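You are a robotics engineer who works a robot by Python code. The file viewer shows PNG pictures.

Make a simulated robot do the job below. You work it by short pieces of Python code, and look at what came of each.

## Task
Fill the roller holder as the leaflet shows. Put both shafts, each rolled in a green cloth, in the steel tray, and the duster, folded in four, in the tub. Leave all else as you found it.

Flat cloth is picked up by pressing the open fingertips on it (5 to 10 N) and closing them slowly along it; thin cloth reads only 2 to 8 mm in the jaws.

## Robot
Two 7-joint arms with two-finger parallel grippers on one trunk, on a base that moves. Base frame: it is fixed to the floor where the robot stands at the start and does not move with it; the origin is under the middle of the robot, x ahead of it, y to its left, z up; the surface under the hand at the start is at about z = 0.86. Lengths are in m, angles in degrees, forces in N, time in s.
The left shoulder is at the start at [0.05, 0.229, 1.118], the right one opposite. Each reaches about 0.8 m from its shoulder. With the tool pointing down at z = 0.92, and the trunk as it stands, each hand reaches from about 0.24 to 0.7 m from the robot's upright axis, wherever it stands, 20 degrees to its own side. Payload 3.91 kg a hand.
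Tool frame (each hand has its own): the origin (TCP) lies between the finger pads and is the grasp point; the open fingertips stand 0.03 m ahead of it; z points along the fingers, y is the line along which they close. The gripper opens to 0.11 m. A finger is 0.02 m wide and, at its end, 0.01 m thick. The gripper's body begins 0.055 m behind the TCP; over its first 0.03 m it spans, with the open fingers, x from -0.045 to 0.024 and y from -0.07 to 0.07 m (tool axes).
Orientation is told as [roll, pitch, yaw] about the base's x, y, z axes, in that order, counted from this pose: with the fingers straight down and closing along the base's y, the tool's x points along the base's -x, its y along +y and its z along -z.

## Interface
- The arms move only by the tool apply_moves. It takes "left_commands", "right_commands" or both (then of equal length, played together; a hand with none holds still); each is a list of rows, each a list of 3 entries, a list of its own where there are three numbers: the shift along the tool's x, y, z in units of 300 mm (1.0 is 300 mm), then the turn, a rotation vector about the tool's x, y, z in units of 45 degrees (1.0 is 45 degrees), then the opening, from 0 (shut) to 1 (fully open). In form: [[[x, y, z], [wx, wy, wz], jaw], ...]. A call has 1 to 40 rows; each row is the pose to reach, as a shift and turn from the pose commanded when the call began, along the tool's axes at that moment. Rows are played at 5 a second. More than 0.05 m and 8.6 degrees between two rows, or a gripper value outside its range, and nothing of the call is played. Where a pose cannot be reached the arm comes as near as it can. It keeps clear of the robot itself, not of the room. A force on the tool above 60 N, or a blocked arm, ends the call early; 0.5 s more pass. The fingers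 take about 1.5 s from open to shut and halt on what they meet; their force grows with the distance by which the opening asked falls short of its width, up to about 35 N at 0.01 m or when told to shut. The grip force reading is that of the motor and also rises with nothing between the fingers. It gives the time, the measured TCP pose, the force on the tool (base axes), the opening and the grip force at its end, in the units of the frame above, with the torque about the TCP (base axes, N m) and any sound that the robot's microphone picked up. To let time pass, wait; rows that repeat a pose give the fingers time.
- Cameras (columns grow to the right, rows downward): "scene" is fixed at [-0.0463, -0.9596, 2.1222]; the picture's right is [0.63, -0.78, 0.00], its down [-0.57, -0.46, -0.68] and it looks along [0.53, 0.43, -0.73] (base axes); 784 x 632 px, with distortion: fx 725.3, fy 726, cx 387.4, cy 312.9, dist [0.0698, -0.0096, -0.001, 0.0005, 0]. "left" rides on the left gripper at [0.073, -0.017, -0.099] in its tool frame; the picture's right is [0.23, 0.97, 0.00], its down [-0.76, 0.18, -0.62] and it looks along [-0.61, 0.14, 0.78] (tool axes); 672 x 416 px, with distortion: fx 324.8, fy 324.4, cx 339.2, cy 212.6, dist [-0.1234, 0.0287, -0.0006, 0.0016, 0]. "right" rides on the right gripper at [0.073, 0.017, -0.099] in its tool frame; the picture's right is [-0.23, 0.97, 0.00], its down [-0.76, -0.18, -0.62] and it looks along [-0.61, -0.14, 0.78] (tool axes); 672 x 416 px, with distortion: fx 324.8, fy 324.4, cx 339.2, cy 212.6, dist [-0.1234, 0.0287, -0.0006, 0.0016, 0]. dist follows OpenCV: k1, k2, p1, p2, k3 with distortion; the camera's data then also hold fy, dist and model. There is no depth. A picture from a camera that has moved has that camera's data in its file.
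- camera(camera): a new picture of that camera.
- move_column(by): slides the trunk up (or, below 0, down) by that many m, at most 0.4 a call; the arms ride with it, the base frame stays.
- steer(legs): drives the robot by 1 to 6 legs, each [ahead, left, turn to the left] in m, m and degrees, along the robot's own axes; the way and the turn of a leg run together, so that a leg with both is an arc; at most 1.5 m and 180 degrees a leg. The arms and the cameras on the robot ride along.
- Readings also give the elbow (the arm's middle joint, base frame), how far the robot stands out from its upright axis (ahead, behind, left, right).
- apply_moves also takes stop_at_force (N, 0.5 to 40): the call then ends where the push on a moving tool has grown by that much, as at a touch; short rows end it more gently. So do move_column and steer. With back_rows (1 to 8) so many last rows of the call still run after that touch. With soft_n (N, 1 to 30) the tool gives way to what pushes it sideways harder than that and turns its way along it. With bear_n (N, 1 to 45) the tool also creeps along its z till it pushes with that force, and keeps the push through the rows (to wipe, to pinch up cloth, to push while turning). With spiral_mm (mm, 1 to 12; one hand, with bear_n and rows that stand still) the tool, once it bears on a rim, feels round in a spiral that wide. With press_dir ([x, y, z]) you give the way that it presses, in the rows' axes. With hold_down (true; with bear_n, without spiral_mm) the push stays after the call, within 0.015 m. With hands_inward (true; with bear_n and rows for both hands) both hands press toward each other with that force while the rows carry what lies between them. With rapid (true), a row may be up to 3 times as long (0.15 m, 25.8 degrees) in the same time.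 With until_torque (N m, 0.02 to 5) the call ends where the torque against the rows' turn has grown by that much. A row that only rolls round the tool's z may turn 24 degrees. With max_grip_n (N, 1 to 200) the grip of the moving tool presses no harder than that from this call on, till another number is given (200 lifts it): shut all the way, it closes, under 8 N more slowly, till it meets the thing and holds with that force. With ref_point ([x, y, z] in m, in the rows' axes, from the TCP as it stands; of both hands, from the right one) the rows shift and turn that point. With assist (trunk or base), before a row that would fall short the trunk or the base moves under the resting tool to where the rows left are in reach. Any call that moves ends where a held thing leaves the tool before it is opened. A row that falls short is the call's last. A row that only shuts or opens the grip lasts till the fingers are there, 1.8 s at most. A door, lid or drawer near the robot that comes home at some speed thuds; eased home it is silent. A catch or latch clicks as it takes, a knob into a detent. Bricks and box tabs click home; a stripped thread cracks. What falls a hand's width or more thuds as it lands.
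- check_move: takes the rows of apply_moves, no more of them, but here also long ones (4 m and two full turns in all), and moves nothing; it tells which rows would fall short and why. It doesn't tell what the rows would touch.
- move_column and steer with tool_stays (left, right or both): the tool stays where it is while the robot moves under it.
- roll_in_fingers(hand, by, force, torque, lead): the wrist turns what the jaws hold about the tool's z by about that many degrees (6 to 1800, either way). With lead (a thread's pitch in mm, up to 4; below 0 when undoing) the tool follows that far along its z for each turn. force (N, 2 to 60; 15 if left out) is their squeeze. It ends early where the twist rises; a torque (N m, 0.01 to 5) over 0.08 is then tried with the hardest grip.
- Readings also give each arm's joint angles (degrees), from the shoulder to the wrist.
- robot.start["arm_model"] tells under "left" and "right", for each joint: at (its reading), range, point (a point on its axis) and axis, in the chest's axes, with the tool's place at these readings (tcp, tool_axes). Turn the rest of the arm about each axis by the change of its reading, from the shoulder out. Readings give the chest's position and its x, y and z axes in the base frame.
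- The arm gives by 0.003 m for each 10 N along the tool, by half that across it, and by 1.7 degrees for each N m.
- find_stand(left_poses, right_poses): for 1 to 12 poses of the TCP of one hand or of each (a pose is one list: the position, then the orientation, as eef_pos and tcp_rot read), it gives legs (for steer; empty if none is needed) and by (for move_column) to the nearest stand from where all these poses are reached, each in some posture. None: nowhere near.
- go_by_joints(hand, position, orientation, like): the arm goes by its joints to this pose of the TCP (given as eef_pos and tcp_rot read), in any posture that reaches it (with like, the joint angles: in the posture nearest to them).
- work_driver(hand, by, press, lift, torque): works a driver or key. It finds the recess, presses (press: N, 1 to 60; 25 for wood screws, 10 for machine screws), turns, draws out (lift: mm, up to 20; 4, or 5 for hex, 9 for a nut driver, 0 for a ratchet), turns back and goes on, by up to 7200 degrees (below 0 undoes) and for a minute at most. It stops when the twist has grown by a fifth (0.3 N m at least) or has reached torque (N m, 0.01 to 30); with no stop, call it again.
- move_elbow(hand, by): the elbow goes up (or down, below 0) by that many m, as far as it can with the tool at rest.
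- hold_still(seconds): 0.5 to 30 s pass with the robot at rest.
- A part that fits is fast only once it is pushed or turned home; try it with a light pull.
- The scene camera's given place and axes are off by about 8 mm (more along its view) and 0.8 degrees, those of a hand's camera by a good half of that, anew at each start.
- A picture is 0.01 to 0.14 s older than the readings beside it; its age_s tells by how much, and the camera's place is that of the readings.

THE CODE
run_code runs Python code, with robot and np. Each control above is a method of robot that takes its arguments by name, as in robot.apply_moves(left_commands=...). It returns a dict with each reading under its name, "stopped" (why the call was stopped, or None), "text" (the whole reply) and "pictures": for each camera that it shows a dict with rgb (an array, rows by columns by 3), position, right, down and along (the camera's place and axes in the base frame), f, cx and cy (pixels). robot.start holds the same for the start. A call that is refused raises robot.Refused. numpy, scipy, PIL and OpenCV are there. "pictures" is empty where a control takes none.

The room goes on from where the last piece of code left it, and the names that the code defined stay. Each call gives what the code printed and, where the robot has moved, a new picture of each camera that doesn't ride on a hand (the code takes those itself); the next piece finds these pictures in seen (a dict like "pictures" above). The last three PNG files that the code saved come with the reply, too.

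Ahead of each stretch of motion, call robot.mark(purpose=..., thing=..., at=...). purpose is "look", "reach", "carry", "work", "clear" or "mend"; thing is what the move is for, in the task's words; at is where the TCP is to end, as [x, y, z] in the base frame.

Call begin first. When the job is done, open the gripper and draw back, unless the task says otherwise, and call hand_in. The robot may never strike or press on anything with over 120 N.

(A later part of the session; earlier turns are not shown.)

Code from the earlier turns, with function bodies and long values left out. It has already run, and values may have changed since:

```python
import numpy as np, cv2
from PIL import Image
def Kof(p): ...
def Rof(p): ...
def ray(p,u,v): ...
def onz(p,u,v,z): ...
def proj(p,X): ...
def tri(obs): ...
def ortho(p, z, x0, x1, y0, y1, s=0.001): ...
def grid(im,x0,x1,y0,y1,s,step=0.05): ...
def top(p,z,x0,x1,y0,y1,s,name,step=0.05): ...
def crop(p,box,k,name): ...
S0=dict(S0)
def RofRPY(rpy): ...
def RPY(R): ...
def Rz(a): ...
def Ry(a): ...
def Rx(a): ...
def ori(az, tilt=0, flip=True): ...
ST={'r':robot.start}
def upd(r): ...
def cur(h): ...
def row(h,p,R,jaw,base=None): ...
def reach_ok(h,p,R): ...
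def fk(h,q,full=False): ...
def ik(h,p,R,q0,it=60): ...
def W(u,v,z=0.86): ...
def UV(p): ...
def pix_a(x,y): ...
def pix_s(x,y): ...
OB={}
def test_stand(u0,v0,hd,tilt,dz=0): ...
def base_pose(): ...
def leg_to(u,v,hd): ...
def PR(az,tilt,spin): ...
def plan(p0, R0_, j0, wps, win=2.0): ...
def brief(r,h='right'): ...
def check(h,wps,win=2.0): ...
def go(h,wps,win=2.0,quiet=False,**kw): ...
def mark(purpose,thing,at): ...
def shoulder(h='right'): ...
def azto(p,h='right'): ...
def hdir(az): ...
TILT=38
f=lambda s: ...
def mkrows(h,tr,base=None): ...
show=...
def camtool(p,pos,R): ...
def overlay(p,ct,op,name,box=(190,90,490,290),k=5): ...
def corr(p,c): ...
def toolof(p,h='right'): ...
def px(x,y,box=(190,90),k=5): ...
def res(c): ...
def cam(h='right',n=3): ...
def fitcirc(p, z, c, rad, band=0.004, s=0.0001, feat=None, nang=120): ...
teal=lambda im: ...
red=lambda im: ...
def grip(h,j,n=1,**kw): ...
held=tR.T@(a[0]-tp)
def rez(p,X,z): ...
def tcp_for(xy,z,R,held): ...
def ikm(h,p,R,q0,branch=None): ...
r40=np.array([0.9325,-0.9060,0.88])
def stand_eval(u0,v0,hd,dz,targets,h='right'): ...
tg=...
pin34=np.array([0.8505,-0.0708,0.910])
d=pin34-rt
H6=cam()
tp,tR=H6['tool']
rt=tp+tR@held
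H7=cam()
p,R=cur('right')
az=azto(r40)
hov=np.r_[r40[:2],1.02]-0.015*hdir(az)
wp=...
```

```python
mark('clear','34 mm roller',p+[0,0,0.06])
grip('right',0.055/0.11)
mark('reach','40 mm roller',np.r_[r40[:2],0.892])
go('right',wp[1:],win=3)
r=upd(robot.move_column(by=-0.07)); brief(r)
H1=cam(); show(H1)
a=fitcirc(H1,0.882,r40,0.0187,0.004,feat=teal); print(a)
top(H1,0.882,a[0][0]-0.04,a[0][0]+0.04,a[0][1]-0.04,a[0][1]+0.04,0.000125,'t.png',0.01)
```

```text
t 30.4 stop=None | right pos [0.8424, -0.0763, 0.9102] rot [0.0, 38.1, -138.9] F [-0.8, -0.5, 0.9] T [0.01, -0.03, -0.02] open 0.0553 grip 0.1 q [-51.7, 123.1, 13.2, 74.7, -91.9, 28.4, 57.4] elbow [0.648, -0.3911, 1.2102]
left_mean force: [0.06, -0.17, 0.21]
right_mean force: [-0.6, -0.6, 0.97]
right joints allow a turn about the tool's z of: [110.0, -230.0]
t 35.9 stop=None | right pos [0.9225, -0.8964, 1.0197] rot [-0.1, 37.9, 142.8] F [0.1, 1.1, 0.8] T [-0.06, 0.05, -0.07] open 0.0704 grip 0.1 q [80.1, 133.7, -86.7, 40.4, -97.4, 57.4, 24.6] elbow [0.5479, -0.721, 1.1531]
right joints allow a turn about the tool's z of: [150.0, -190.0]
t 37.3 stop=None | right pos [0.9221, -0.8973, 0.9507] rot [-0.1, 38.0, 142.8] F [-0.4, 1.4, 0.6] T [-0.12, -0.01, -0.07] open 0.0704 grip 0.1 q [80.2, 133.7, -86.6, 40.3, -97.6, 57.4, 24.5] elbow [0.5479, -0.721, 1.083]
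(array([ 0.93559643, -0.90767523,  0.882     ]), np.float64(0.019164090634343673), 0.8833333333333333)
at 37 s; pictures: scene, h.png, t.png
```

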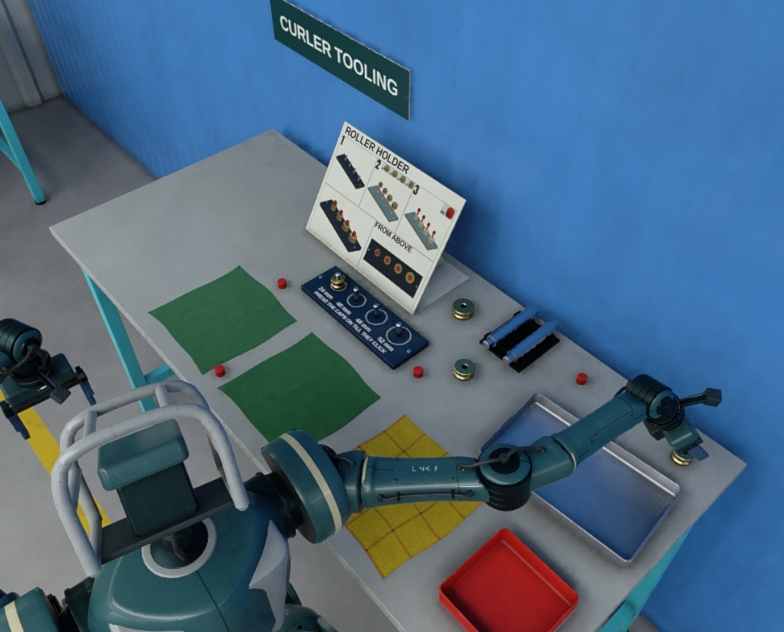

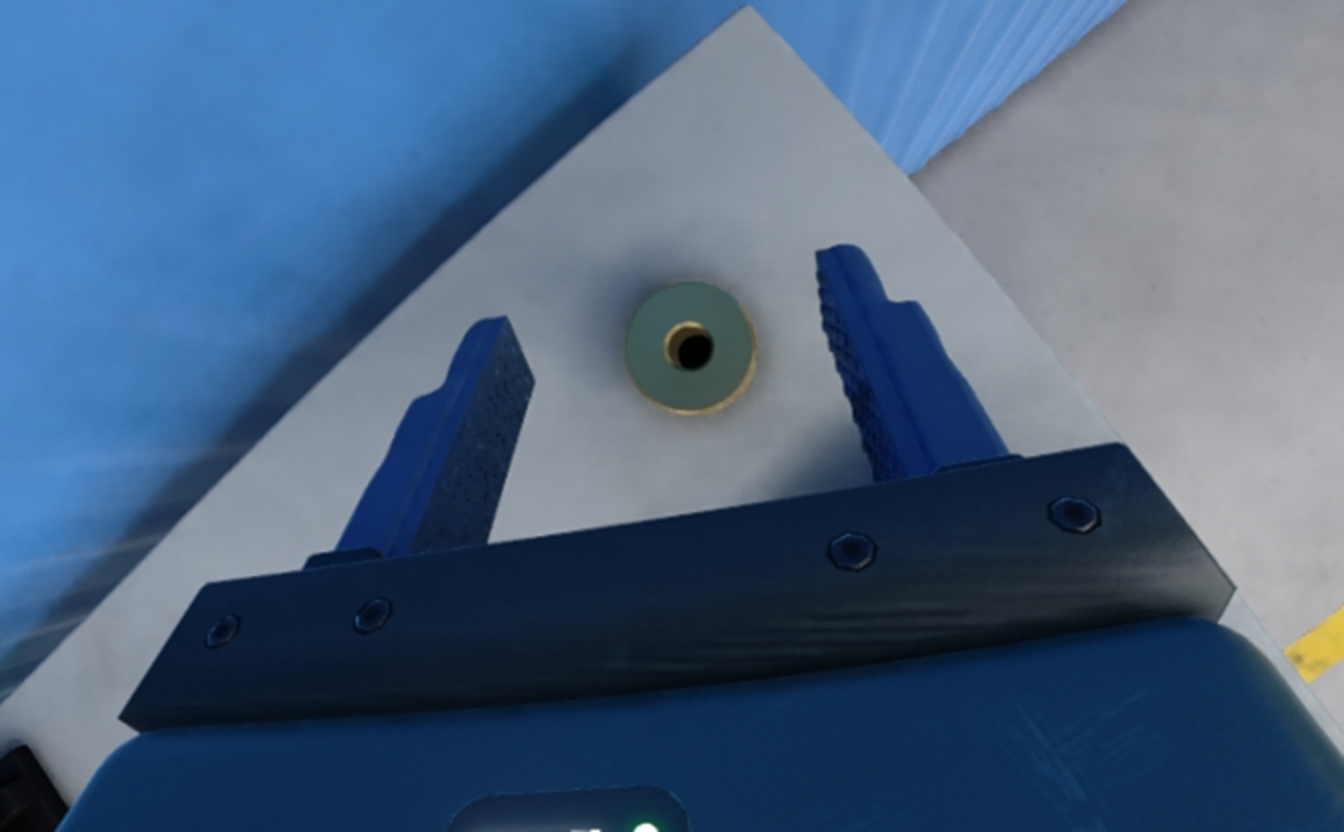

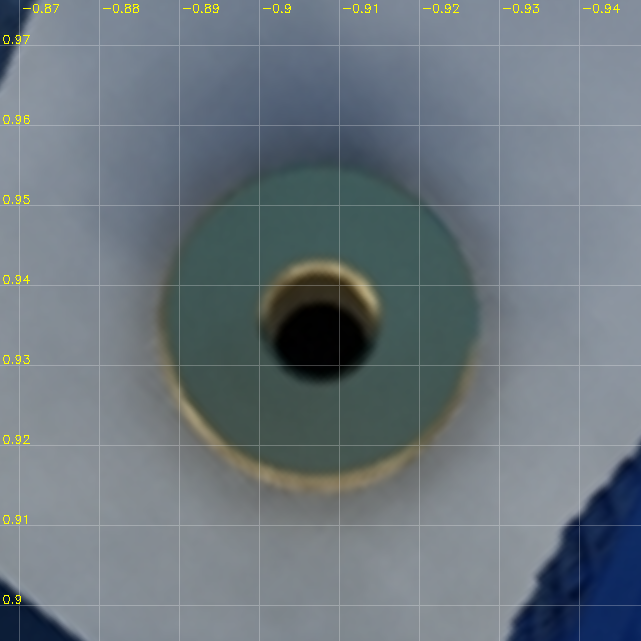

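```python
def pick_at(c,z,az,name,ahead=0.0105,v=0.02):
    g=np.r_[c[:2],z]-ahead*hdir(az); mark('reach',name,g)
    # aim with the camera's own reading of the tool, so that both share their offsets
    tp=cam(n=1)['tool'][0]; d=cur('right')[0]-tp; d[2]=0
    go('right',[dict(p=g+d,R=PR(az,TILT,180),v=v)],quiet=True)
    return grip('right',0)
r=pick_at(a[0],0.894,az,'40 mm roller')
H3=cam()
b=fitcirc(H3,0.883,a[0],0.0187,0.003,feat=teal); tp,tR=H3['tool']; held=tR.T@(b[0]-tp); print(b,held)
PIN={34:pin34,40:pin34+[-0.0113,-0.0671,0],46:pin34+[-0.0232,-0.1386,0],52:pin34+[-0.036,-0.2153,0]}
azp=36; R=PR(azp,TILT,180); hov=tcp_for(PIN[40],0.957,R,held)+[0.0002,0.001,0]
p0=cur('right')[0]
wp=[dict(p=p0+[0,0,0.055]-0.01*hdir(az),v=0.03),
    dict(p=[0.86,-0.62,0.99],R=PR(-10,TILT,180)),
    dict(p=[0.81,-0.25,0.985],R=PR(28,TILT,180)),
    dict(p=hov+[0,0,0.015],R=R,v=0.03),dict(p=hov,v=0.012)]
r=check('right',wp)
def bore_view(pin,name='t.png',z=0.910):
    H=cam(); tp,tR=H['tool']; rt=tp+tR@held
    x0,x1,y0,y1,s=pin[0]-0.015,pin[0]+0.015,pin[1]-0.015,pin[1]+0.015,0.00004
    im=ortho(H,z,x0,x1,y0,y1,s); im=np.clip(255*(im/255.)**0.7,0,255).astype('u1'); im=grid(im,x0,x1,y0,y1,s,0.005)
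    c=(int((y1-rt[1])/s),int((x1-rt[0])/s))
    cv2.circle(im,c,int(0.0038/s),(0,255,0),1);cv2.circle(im,c,int(0.006/s),(0,255,0),1);cv2.drawMarker(im,c,(0,255,0))
    Image.fromarray(im).save(name); show(H); print('held axis',rt); return H,rt
if 'every row' in r['text'] and 0.036<ST['r']['right_opening']<0.042:
    mark('carry','40 mm roller',hov)
    go('right',wp,win=2.5)
    H4,rt=bore_view(PIN[40])
```

```text
t 40.0 stop=None | right pos [0.928, -0.9001, 0.8932] rot [-0.1, 38.0, 142.7] F [-0.2, 1.2, 0.7] T [-0.09, 0.02, -0.09] open 0.0391 grip 34.8 q [87.9, 131.7, -94.3, 37.5, -99.3, 52.0, 24.6] elbow [0.5561, -0.718, 1.054]
left_mean force: [0.37, 0.06, -0.18]
right_mean force: [-0.14, 1.18, 0.69]
right joints allow a turn about the tool's z of: [150.0, -190.0]
(array([ 0.93614038, -0.90706563,  0.883     ]), np.float64(0.01917394285923534), 0.9) [ 0.00174581 -0.00048721  0.01470447]
25 rows: every row is in reach
t 45.5 stop=None | right pos [0.8291, -0.143, 0.955] rot [0.2, 38.0, -143.8] F [-1.2, 0.1, -1.1] T [-0.06, -0.05, -0.05] open 0.0391 grip 34.9 q [71.6, 84.2, -59.5, 90.4, -119.0, 75.4, 46.3] elbow [0.6721, -0.4988, 1.042]
right joints allow a turn about the tool's z of: [120.0, -210.0]
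held axis [ 0.83702866 -0.13744441  0.94458514]
at 45 s; pictures: scene, t.png, h.png
```

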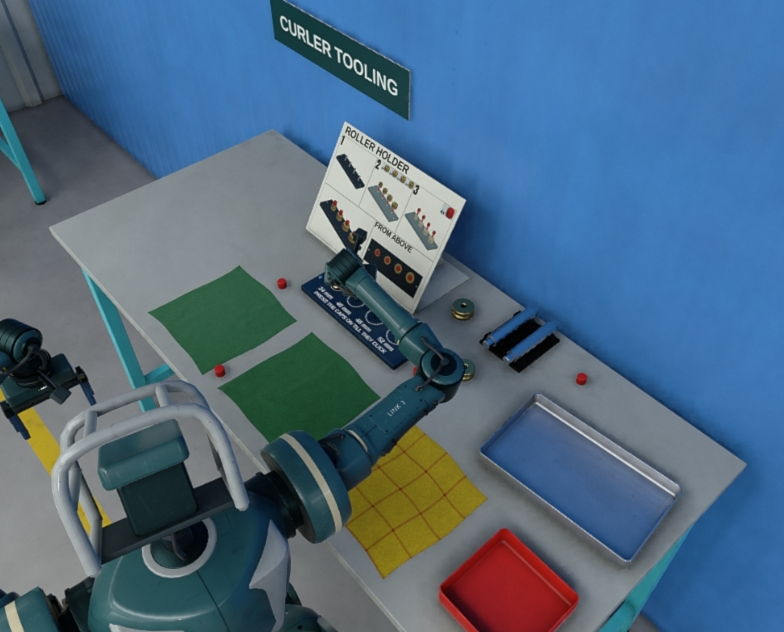

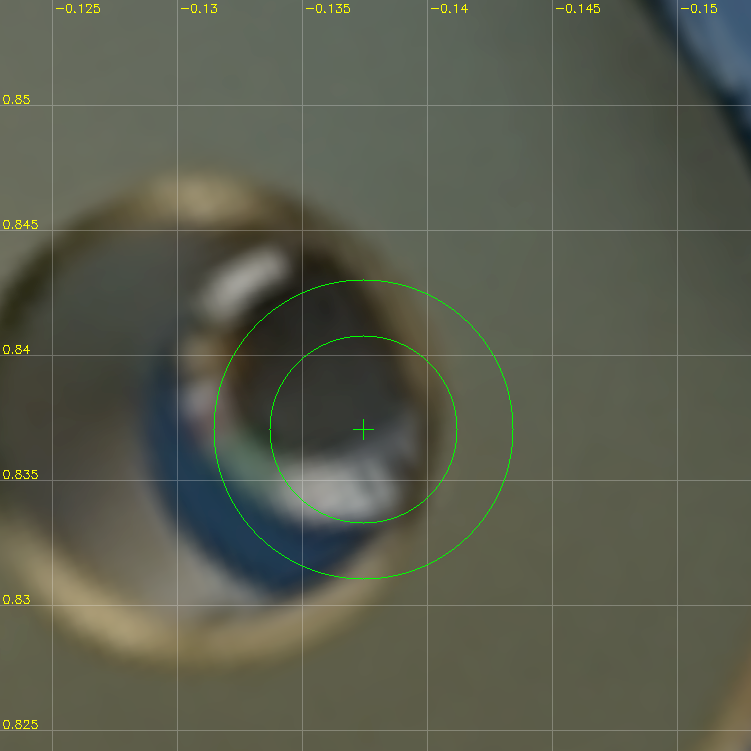

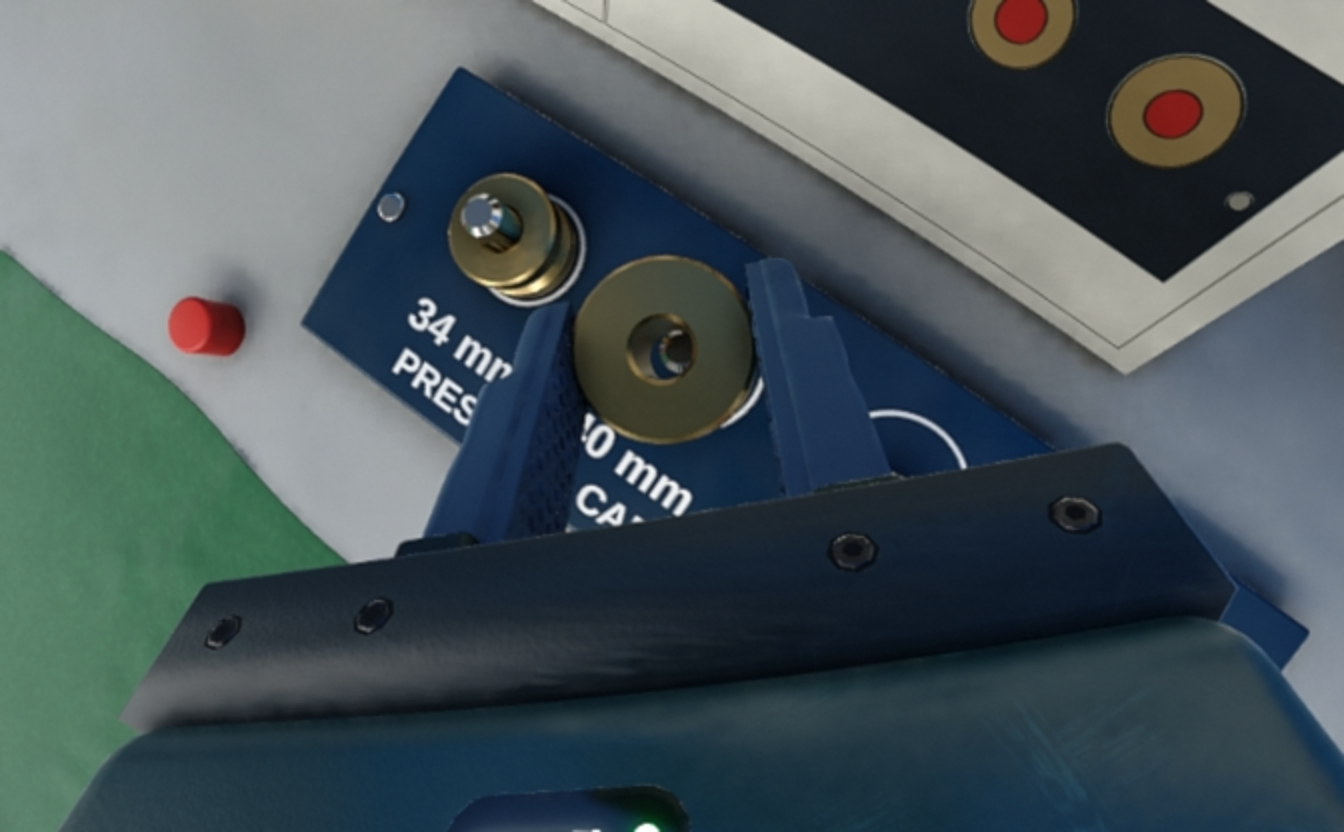

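```python
def seat(pin,rt,name,zend=0.902,F=6):
    p,R=cur('right'); d=np.r_[pin[:2]-rt[:2],0]
    mark('carry',name,[p[0]+d[0],p[1]+d[1],0.911])
    r=go('right',[dict(p=p+d+[0,0,-0.003],v=0.004),dict(p=[p[0]+d[0],p[1]+d[1],zend],v=0.005)],win=1,stop_at_force=F)
    H=cam(); show(H); return H
PIN[40]=np.array([0.8395,-0.1361,0.91])
H7=seat(PIN[40],rt,'40 mm roller')
```

```text
t 48.5 stop=stopped in row 12 (right hand): the force on the tool changed by as much as was asked; the commanded pose now lies on the row's line, as far along as the tool got | right pos [0.8312, -0.142, 0.9082] rot [0.1, 38.0, -143.9] F [-0.5, 0.2, 1.5] T [-0.01, 0.01, -0.06] open 0.0389 grip 34.6 q [66.1, 85.0, -62.4, 90.7, -120.3, 67.8, 50.1] elbow [0.6719, -0.504, 1.038]
right joints allow a turn about the tool's z of: [120.0, -220.0]
stopped in row 12 (right hand): the force on the tool changed by as much as was asked; the commanded pose now lies on the row's line, as far along as the tool got
at 49 s; pictures: scene, h.png
```

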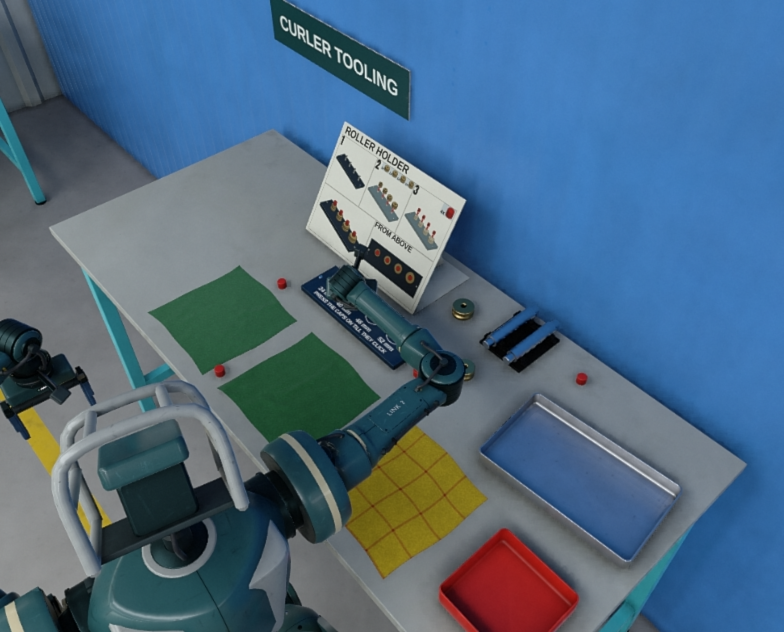

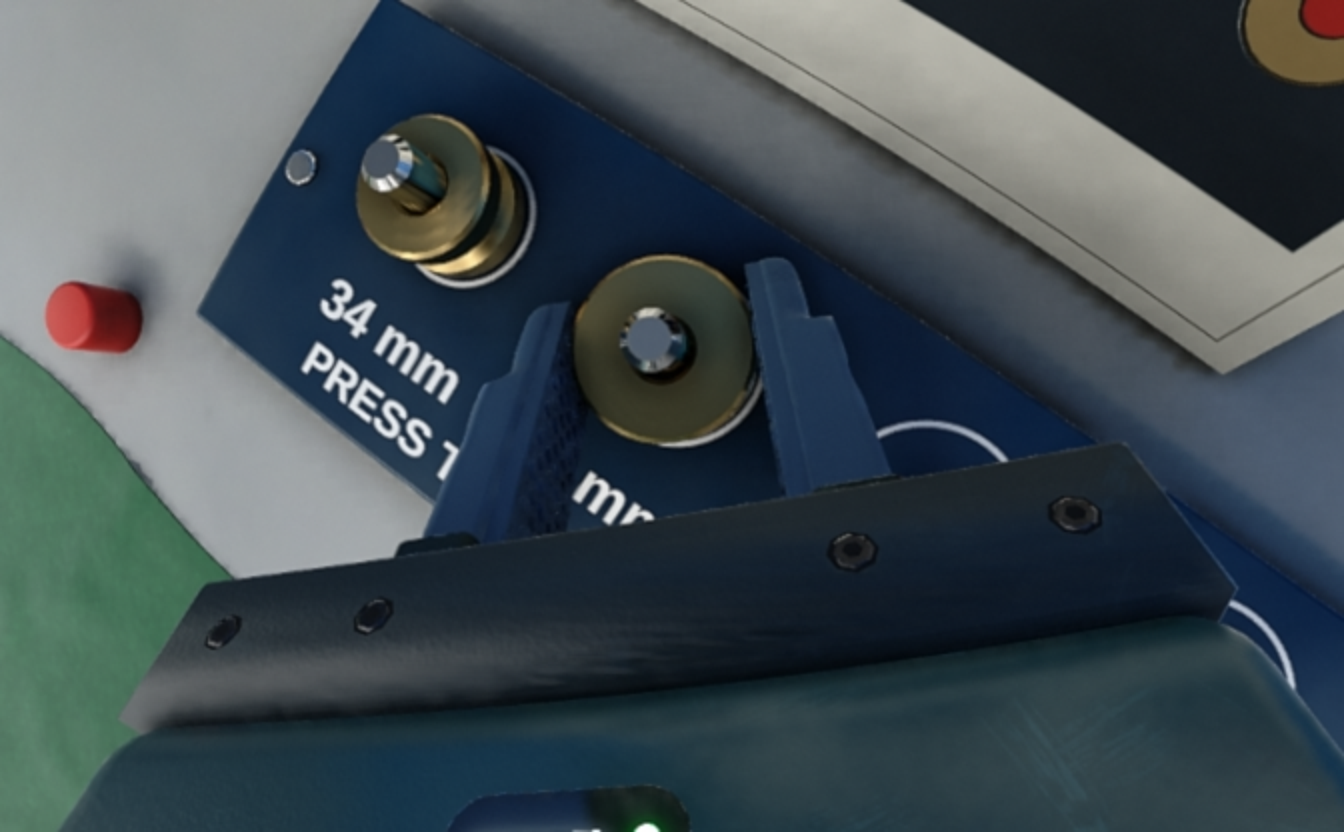

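```python
p,R=cur('right')
c=OB['r46']+[-0.002,0.011,0]; az=8
hov=np.r_[c[:2],0.955]-0.015*hdir(az)
wp=[dict(p=p+[0,0,0.06]-0.02*hdir(36),v=0.03,j=0.07/0.11),
    dict(p=[0.80,-0.36,0.985],R=PR(15,TILT,180),j=0.076/0.11),
    dict(p=hov,R=PR(az,TILT,180),v=0.03)]
r=check('right',wp)
if 'every row' in r['text']:
    mark('clear','40 mm roller',p+[0,0,0.06]); grip('right',0.058/0.11)
    mark('reach','46 mm roller',np.r_[c[:2],0.893]); go('right',wp,win=2.5)
    H1=cam(); show(H1)
    a=fitcirc(H1,0.883,c,0.022,0.006,feat=teal); print(a)
    top(H1,0.883,a[0][0]-0.04,a[0][0]+0.04,a[0][1]-0.04,a[0][1]+0.04,0.000125,'t.png',0.01)
```

```text
13 rows: every row is in reach
t 49.4 stop=None | right pos [0.8313, -0.142, 0.9072] rot [0.1, 38.0, -143.9] F [-0.9, 0.0, 0.8] T [-0.03, -0.03, -0.04] open 0.058 grip 0.0 q [66.0, 85.0, -62.4, 90.7, -120.3, 67.6, 50.2] elbow [0.6719, -0.504, 1.038]
left_mean force: [0.19, -0.1, -0.14]
right_mean force: [-0.73, 0.07, 1.1]
right joints allow a turn about the tool's z of: [120.0, -220.0]
t 52.5 stop=None | right pos [0.817, -0.4594, 0.9562] rot [-0.1, 37.9, -171.8] F [-0.5, 0.8, 1.0] T [-0.1, 0.02, -0.07] open 0.076 grip 0.0 q [76.7, 136.5, -75.2, 119.1, -110.3, 67.9, 58.2] elbow [0.536, -0.7271, 1.101]
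right joints allow a turn about the tool's z of: [120.0, -240.0]
(array([ 0.83314691, -0.456183  ,  0.883     ]), np.float64(0.021733498135147505), 0.9)
at 53 s; pictures: scene, h.png, t.png
```

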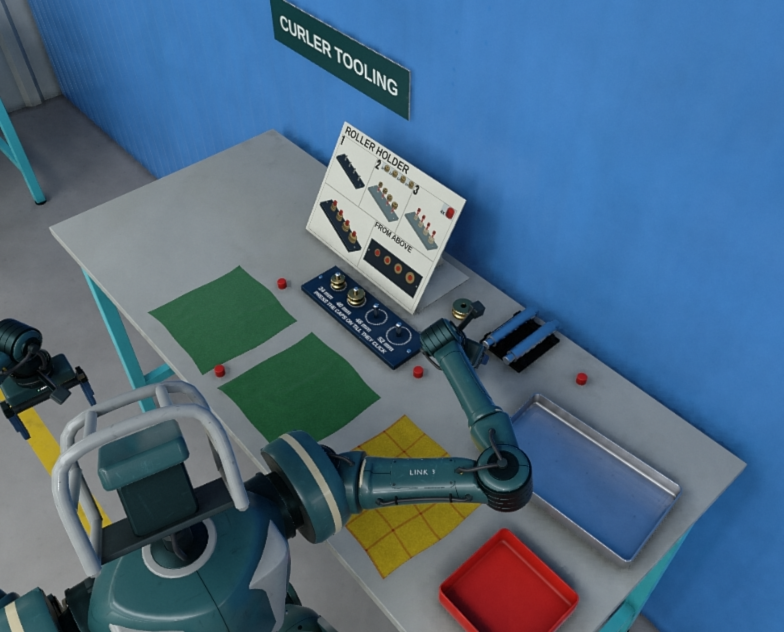

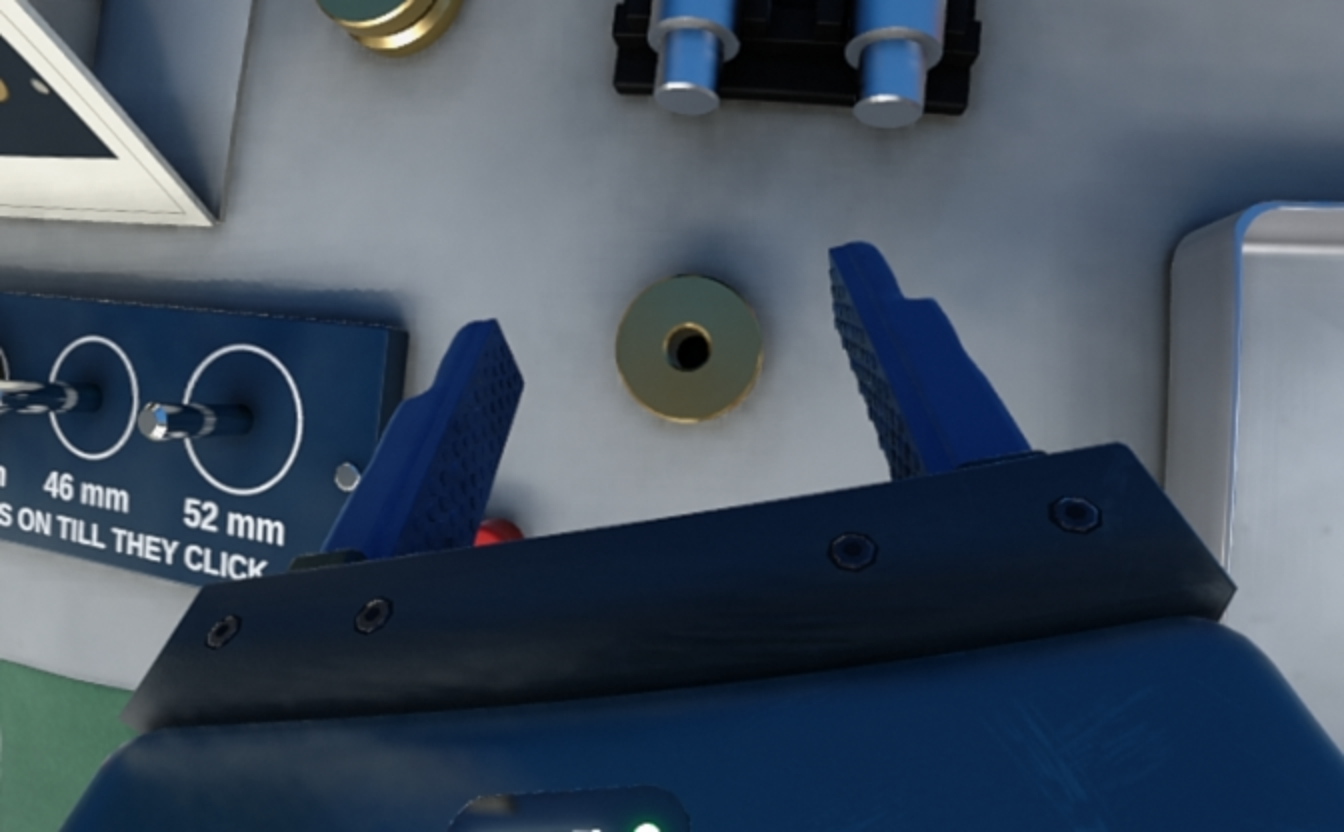

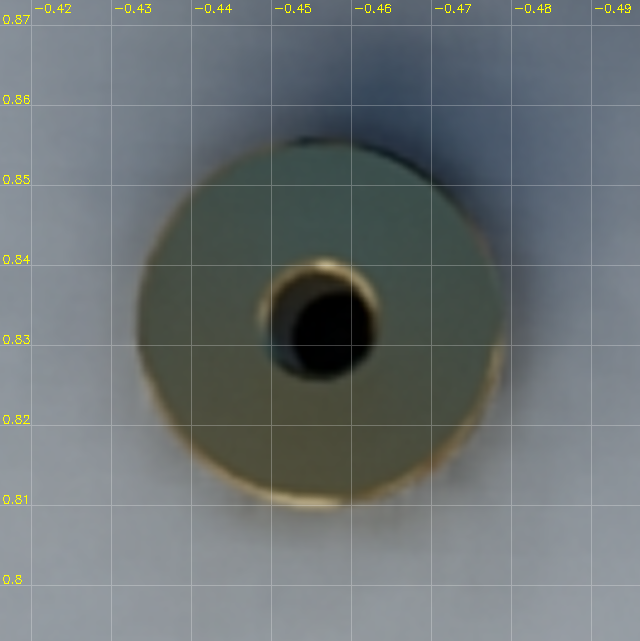

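```python
H46=H1
r=pick_at(a[0],0.893,az,'46 mm roller')
H3=cam()
b=fitcirc(H3,0.883,a[0],0.022,0.003,feat=teal); tp,tR=H3['tool']; held=tR.T@(b[0]-tp); print(b,held)
top(H3,0.883,b[0][0]-0.03,b[0][0]+0.03,b[0][1]-0.03,b[0][1]+0.03,0.0001,'a.png',0.005)
PIN[46]=PIN[40]+[-0.0119,-0.0715,0]
azp=30; R=PR(azp,TILT,180); hov=tcp_for(PIN[46],0.958,R,held)+[0.0005,0.0005,0]
p0=cur('right')[0]
wp=[dict(p=p0+[0,0.005,0.075],v=0.035),
    dict(p=hov+[-0.005,-0.03,0.018],R=R),dict(p=hov,v=0.015)]
r=check('right',wp)
if 'every row' in r['text'] and 0.042<ST['r']['right_opening']<0.048:
    mark('carry','46 mm roller',hov)
    go('right',wp,win=2)
    H4,rt=bore_view(PIN[46])
```

```text
t 55.4 stop=None | right pos [0.8227, -0.4565, 0.8926] rot [-0.1, 37.9, -172.3] F [-0.5, 0.7, 1.1] T [-0.09, 0.0, -0.07] open 0.0445 grip 34.5 q [78.5, 134.1, -87.8, 119.0, -120.2, 60.8, 65.1] elbow [0.5459, -0.7221, 1.0889]
left_mean force: [-0.1, -0.17, -0.25]
right_mean force: [-0.62, 0.48, 1.03]
right joints allow a turn about the tool's z of: [150.0, -320.0]
(array([ 0.83324796, -0.45565143,  0.883     ]), np.float64(0.021957391262443216), 0.9) [ 0.00249372 -0.00022307  0.01443971]
12 rows: every row is in reach
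t 58.3 stop=None | right pos [0.8185, -0.2118, 0.9573] rot [0.2, 37.8, -149.8] F [-1.2, 0.2, -2.0] T [-0.06, -0.05, -0.05] open 0.0445 grip 35.0 q [69.8, 96.8, -61.2, 102.4, -116.2, 75.2, 54.5] elbow [0.6601, -0.5619, 1.0638]
right joints allow a turn about the tool's z of: [110.0, -220.0]
held axis [ 0.8277912  -0.20734494  0.94761476]
at 58 s; pictures: scene, a.png, t.png, h.png
```

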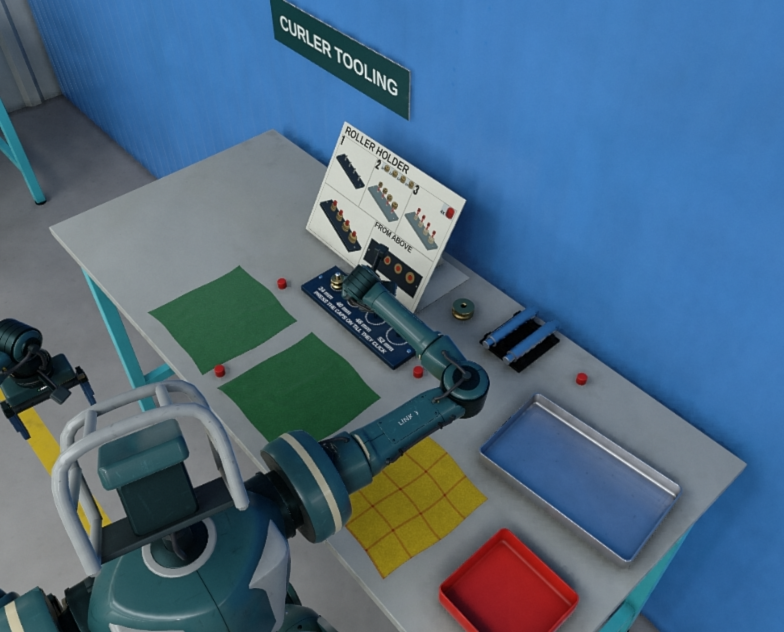

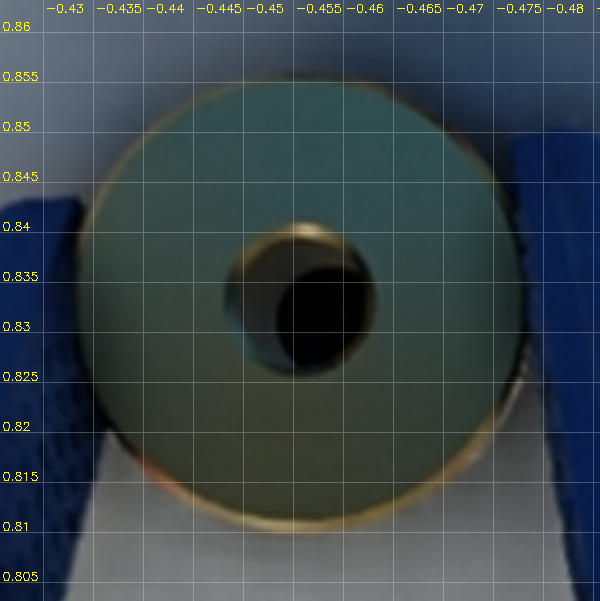

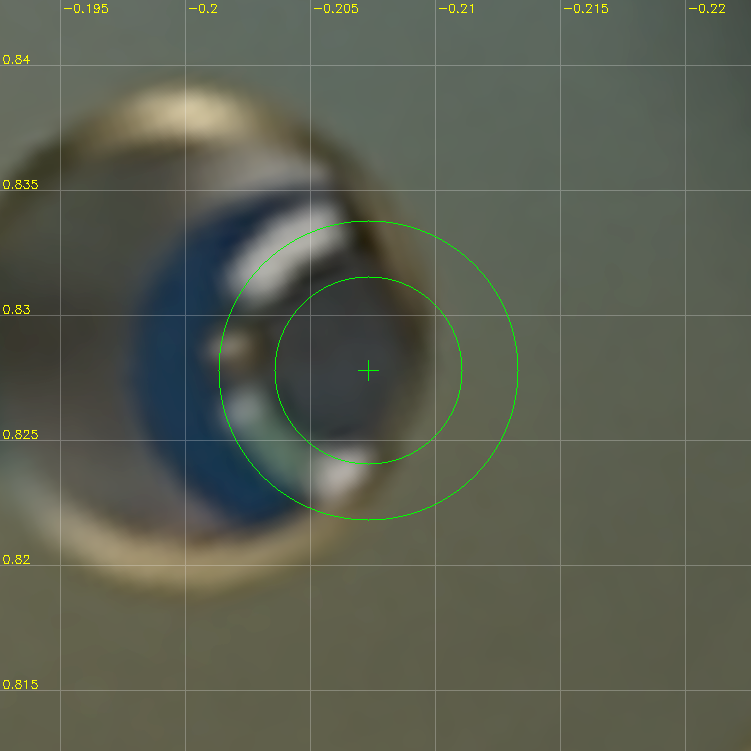

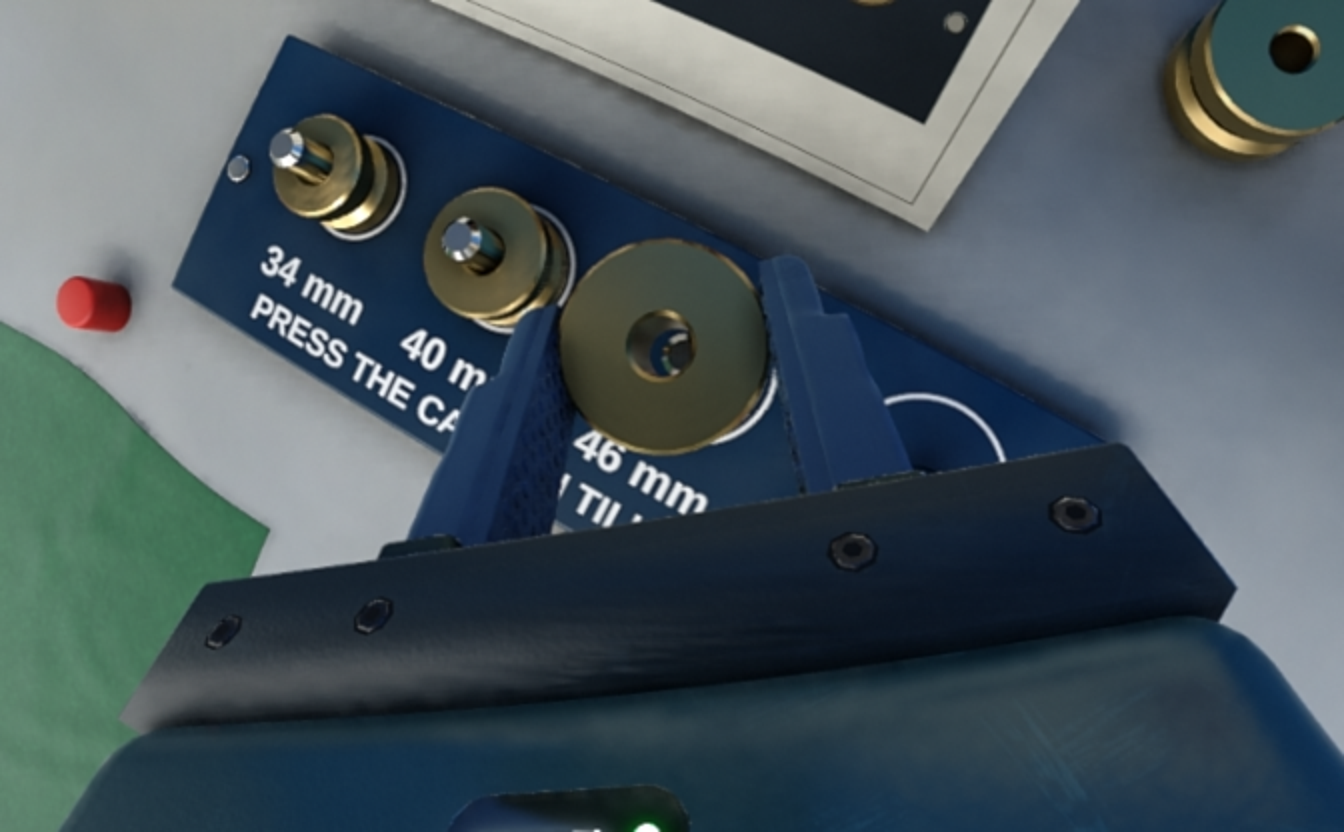

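```python
PIN[46]=np.array([0.8283,-0.2069,0.91])
H7=seat(PIN[46],rt,'46 mm roller'); show(H7,'a.png')
p,R=cur('right')
c=onz(H4,1294/2,48/2,0.883); print(c, UV(c), UV(onz(H4,928/2,231/2,0.86)))
if p[2]<0.912 and ST['r']['stopped']:
    az=28
    hov=np.r_[c[:2],0.95]-0.02*hdir(az)
    wp=[dict(p=p+[0,0,0.06]-0.015*hdir(30),v=0.03,j=0.075/0.11),
        dict(p=[0.85,-0.385,0.98],R=PR(az,TILT,180),j=0.08/0.11),
        dict(p=hov,v=0.035)]
    r=check('right',wp)
    if 'every row' in r['text']:
        mark('clear','46 mm roller',p+[0,0,0.06]); grip('right',0.063/0.11)
        mark('reach','52 mm roller',np.r_[c[:2],0.893]); go('right',wp,win=2)
        H1=cam(); show(H1)
        a=fitcirc(H1,0.883,c,0.025,0.006,feat=teal); print(a)
        top(H1,0.883,a[0][0]-0.04,a[0][0]+0.04,a[0][1]-0.04,a[0][1]+0.04,0.000125,'t.png',0.01)
```

```text
t 61.5 stop=stopped in row 13 (right hand): the force on the tool changed by as much as was asked; the commanded pose now lies on the row's line, as far along as the tool got | right pos [0.8189, -0.2122, 0.9084] rot [0.1, 37.9, -150.0] F [-0.7, -0.6, 0.8] T [0.01, -0.05, -0.06] open 0.0445 grip 35.0 q [65.1, 97.8, -66.3, 103.4, -119.2, 66.7, 59.8] elbow [0.659, -0.565, 1.066]
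right joints allow a turn about the tool's z of: [110.0, -230.0]
stopped in row 13 (right hand): the force on the tool changed by as much as was asked; the commanded pose now lies on the row's line, as far along as the tool got
[ 0.98075859 -0.34693681  0.883     ] [ 1.0248823  -0.17851844  0.883     ] [ 0.92865925 -0.11028404  0.86      ]
12 rows: every row is in reach
t 62.1 stop=None | right pos [0.8188, -0.2121, 0.9084] rot [0.0, 37.9, -150.0] F [-0.8, 0.3, 1.0] T [-0.06, -0.02, -0.06] open 0.0635 grip 0.1 q [65.1, 97.8, -66.3, 103.4, -119.2, 66.6, 59.9] elbow [0.659, -0.565, 1.066]
left_mean force: [-0.3, -0.49, 0.03]
right_mean force: [-0.71, -0.06, 0.84]
right joints allow a turn about the tool's z of: [110.0, -230.0]
t 64.9 stop=None | right pos [0.9637, -0.3562, 0.9507] rot [0.0, 37.8, -151.8] F [-1.0, 0.1, 1.0] T [-0.04, -0.04, -0.04] open 0.079 grip 0.0 q [72.5, 107.4, -70.4, 76.1, -98.5, 58.3, 21.1] elbow [0.6392, -0.6128, 1.0781]
right joints allow a turn about the tool's z of: [150.0, -190.0]
(array([ 0.98094612, -0.34702045,  0.883     ]), np.float64(0.024696612906386597), 0.49166666666666664)
at 65 s; pictures: scene, a.png, h.png, t.png
```

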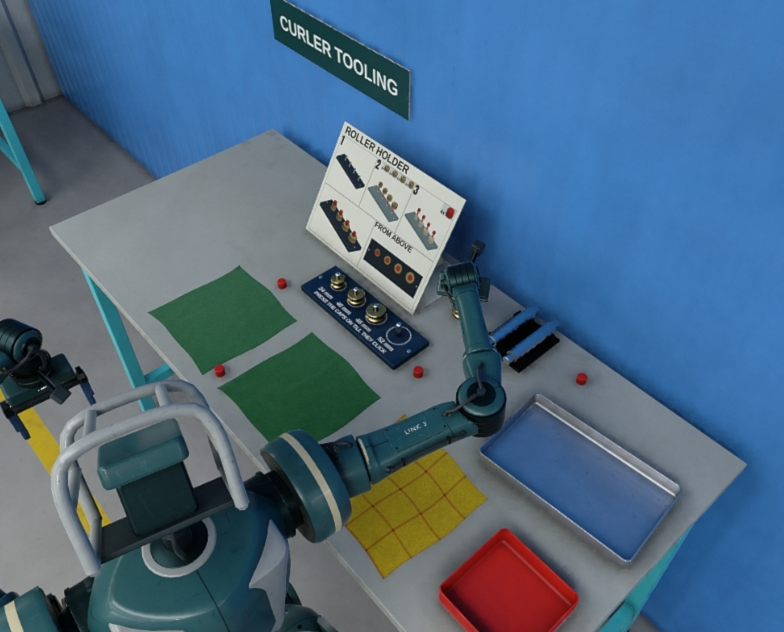

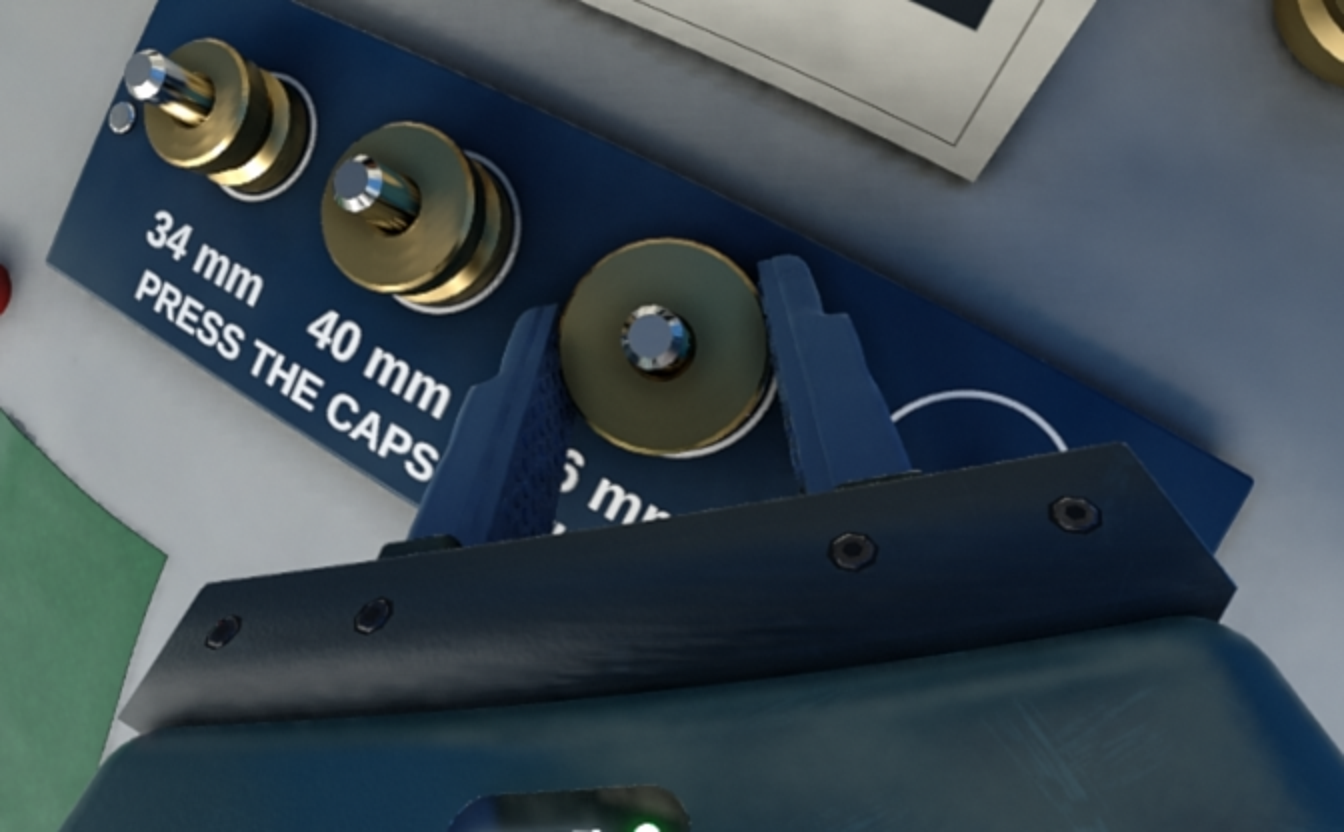

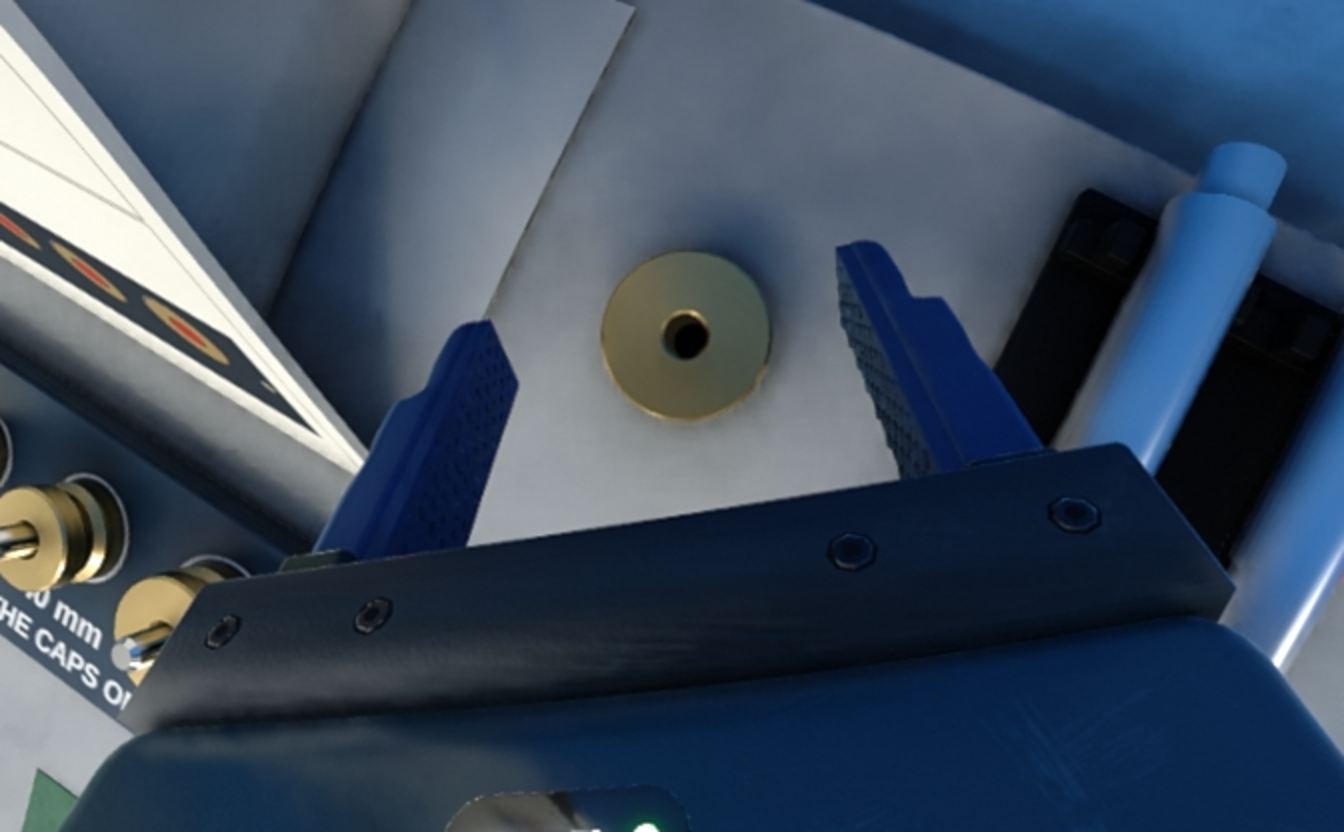

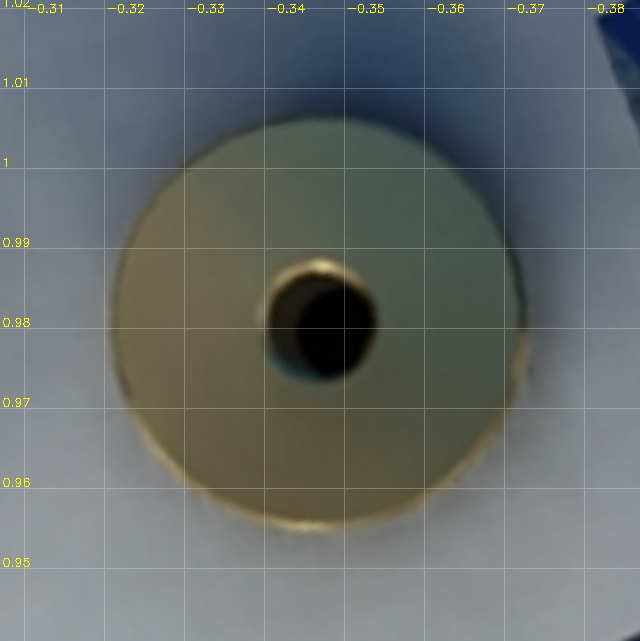

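```python
H52=H1
sa,sb=onz(S0,*pix_a(230,321),0.885),onz(S0,*pix_a(331,401),0.885);print(sa,sb,np.linalg.norm(sa-sb))
for z in (0.875,0.885,0.895):
    A,B=onz(H46,686/2,99/2,z),onz(H46,888/2,111/2,z); print(z,A,B,np.linalg.norm(A-B))
top(H52,0.885,0.9,1.12,-0.58,-0.38,0.00025,'t.png',0.01)
top(H46,0.885,0.86,1.0,-0.58,-0.38,0.00025,'a.png',0.01)
```

```text
[ 0.91613466 -0.46838567  0.885     ] [ 0.90522343 -0.52835642  0.885     ] 0.060955281741233346
0.875 [ 0.91545161 -0.45760473  0.875     ] [ 0.90611764 -0.52175693  0.875     ] 0.06482766991980016
0.885 [ 0.91052966 -0.45873976  0.885     ] [ 0.90164592 -0.51979757  0.885     ] 0.0617006979708641
0.895 [ 0.90560772 -0.45987479  0.895     ] [ 0.8971742 -0.5178382  0.895    ] 0.05857372602192797
at 65 s; pictures: t.png, a.png
```

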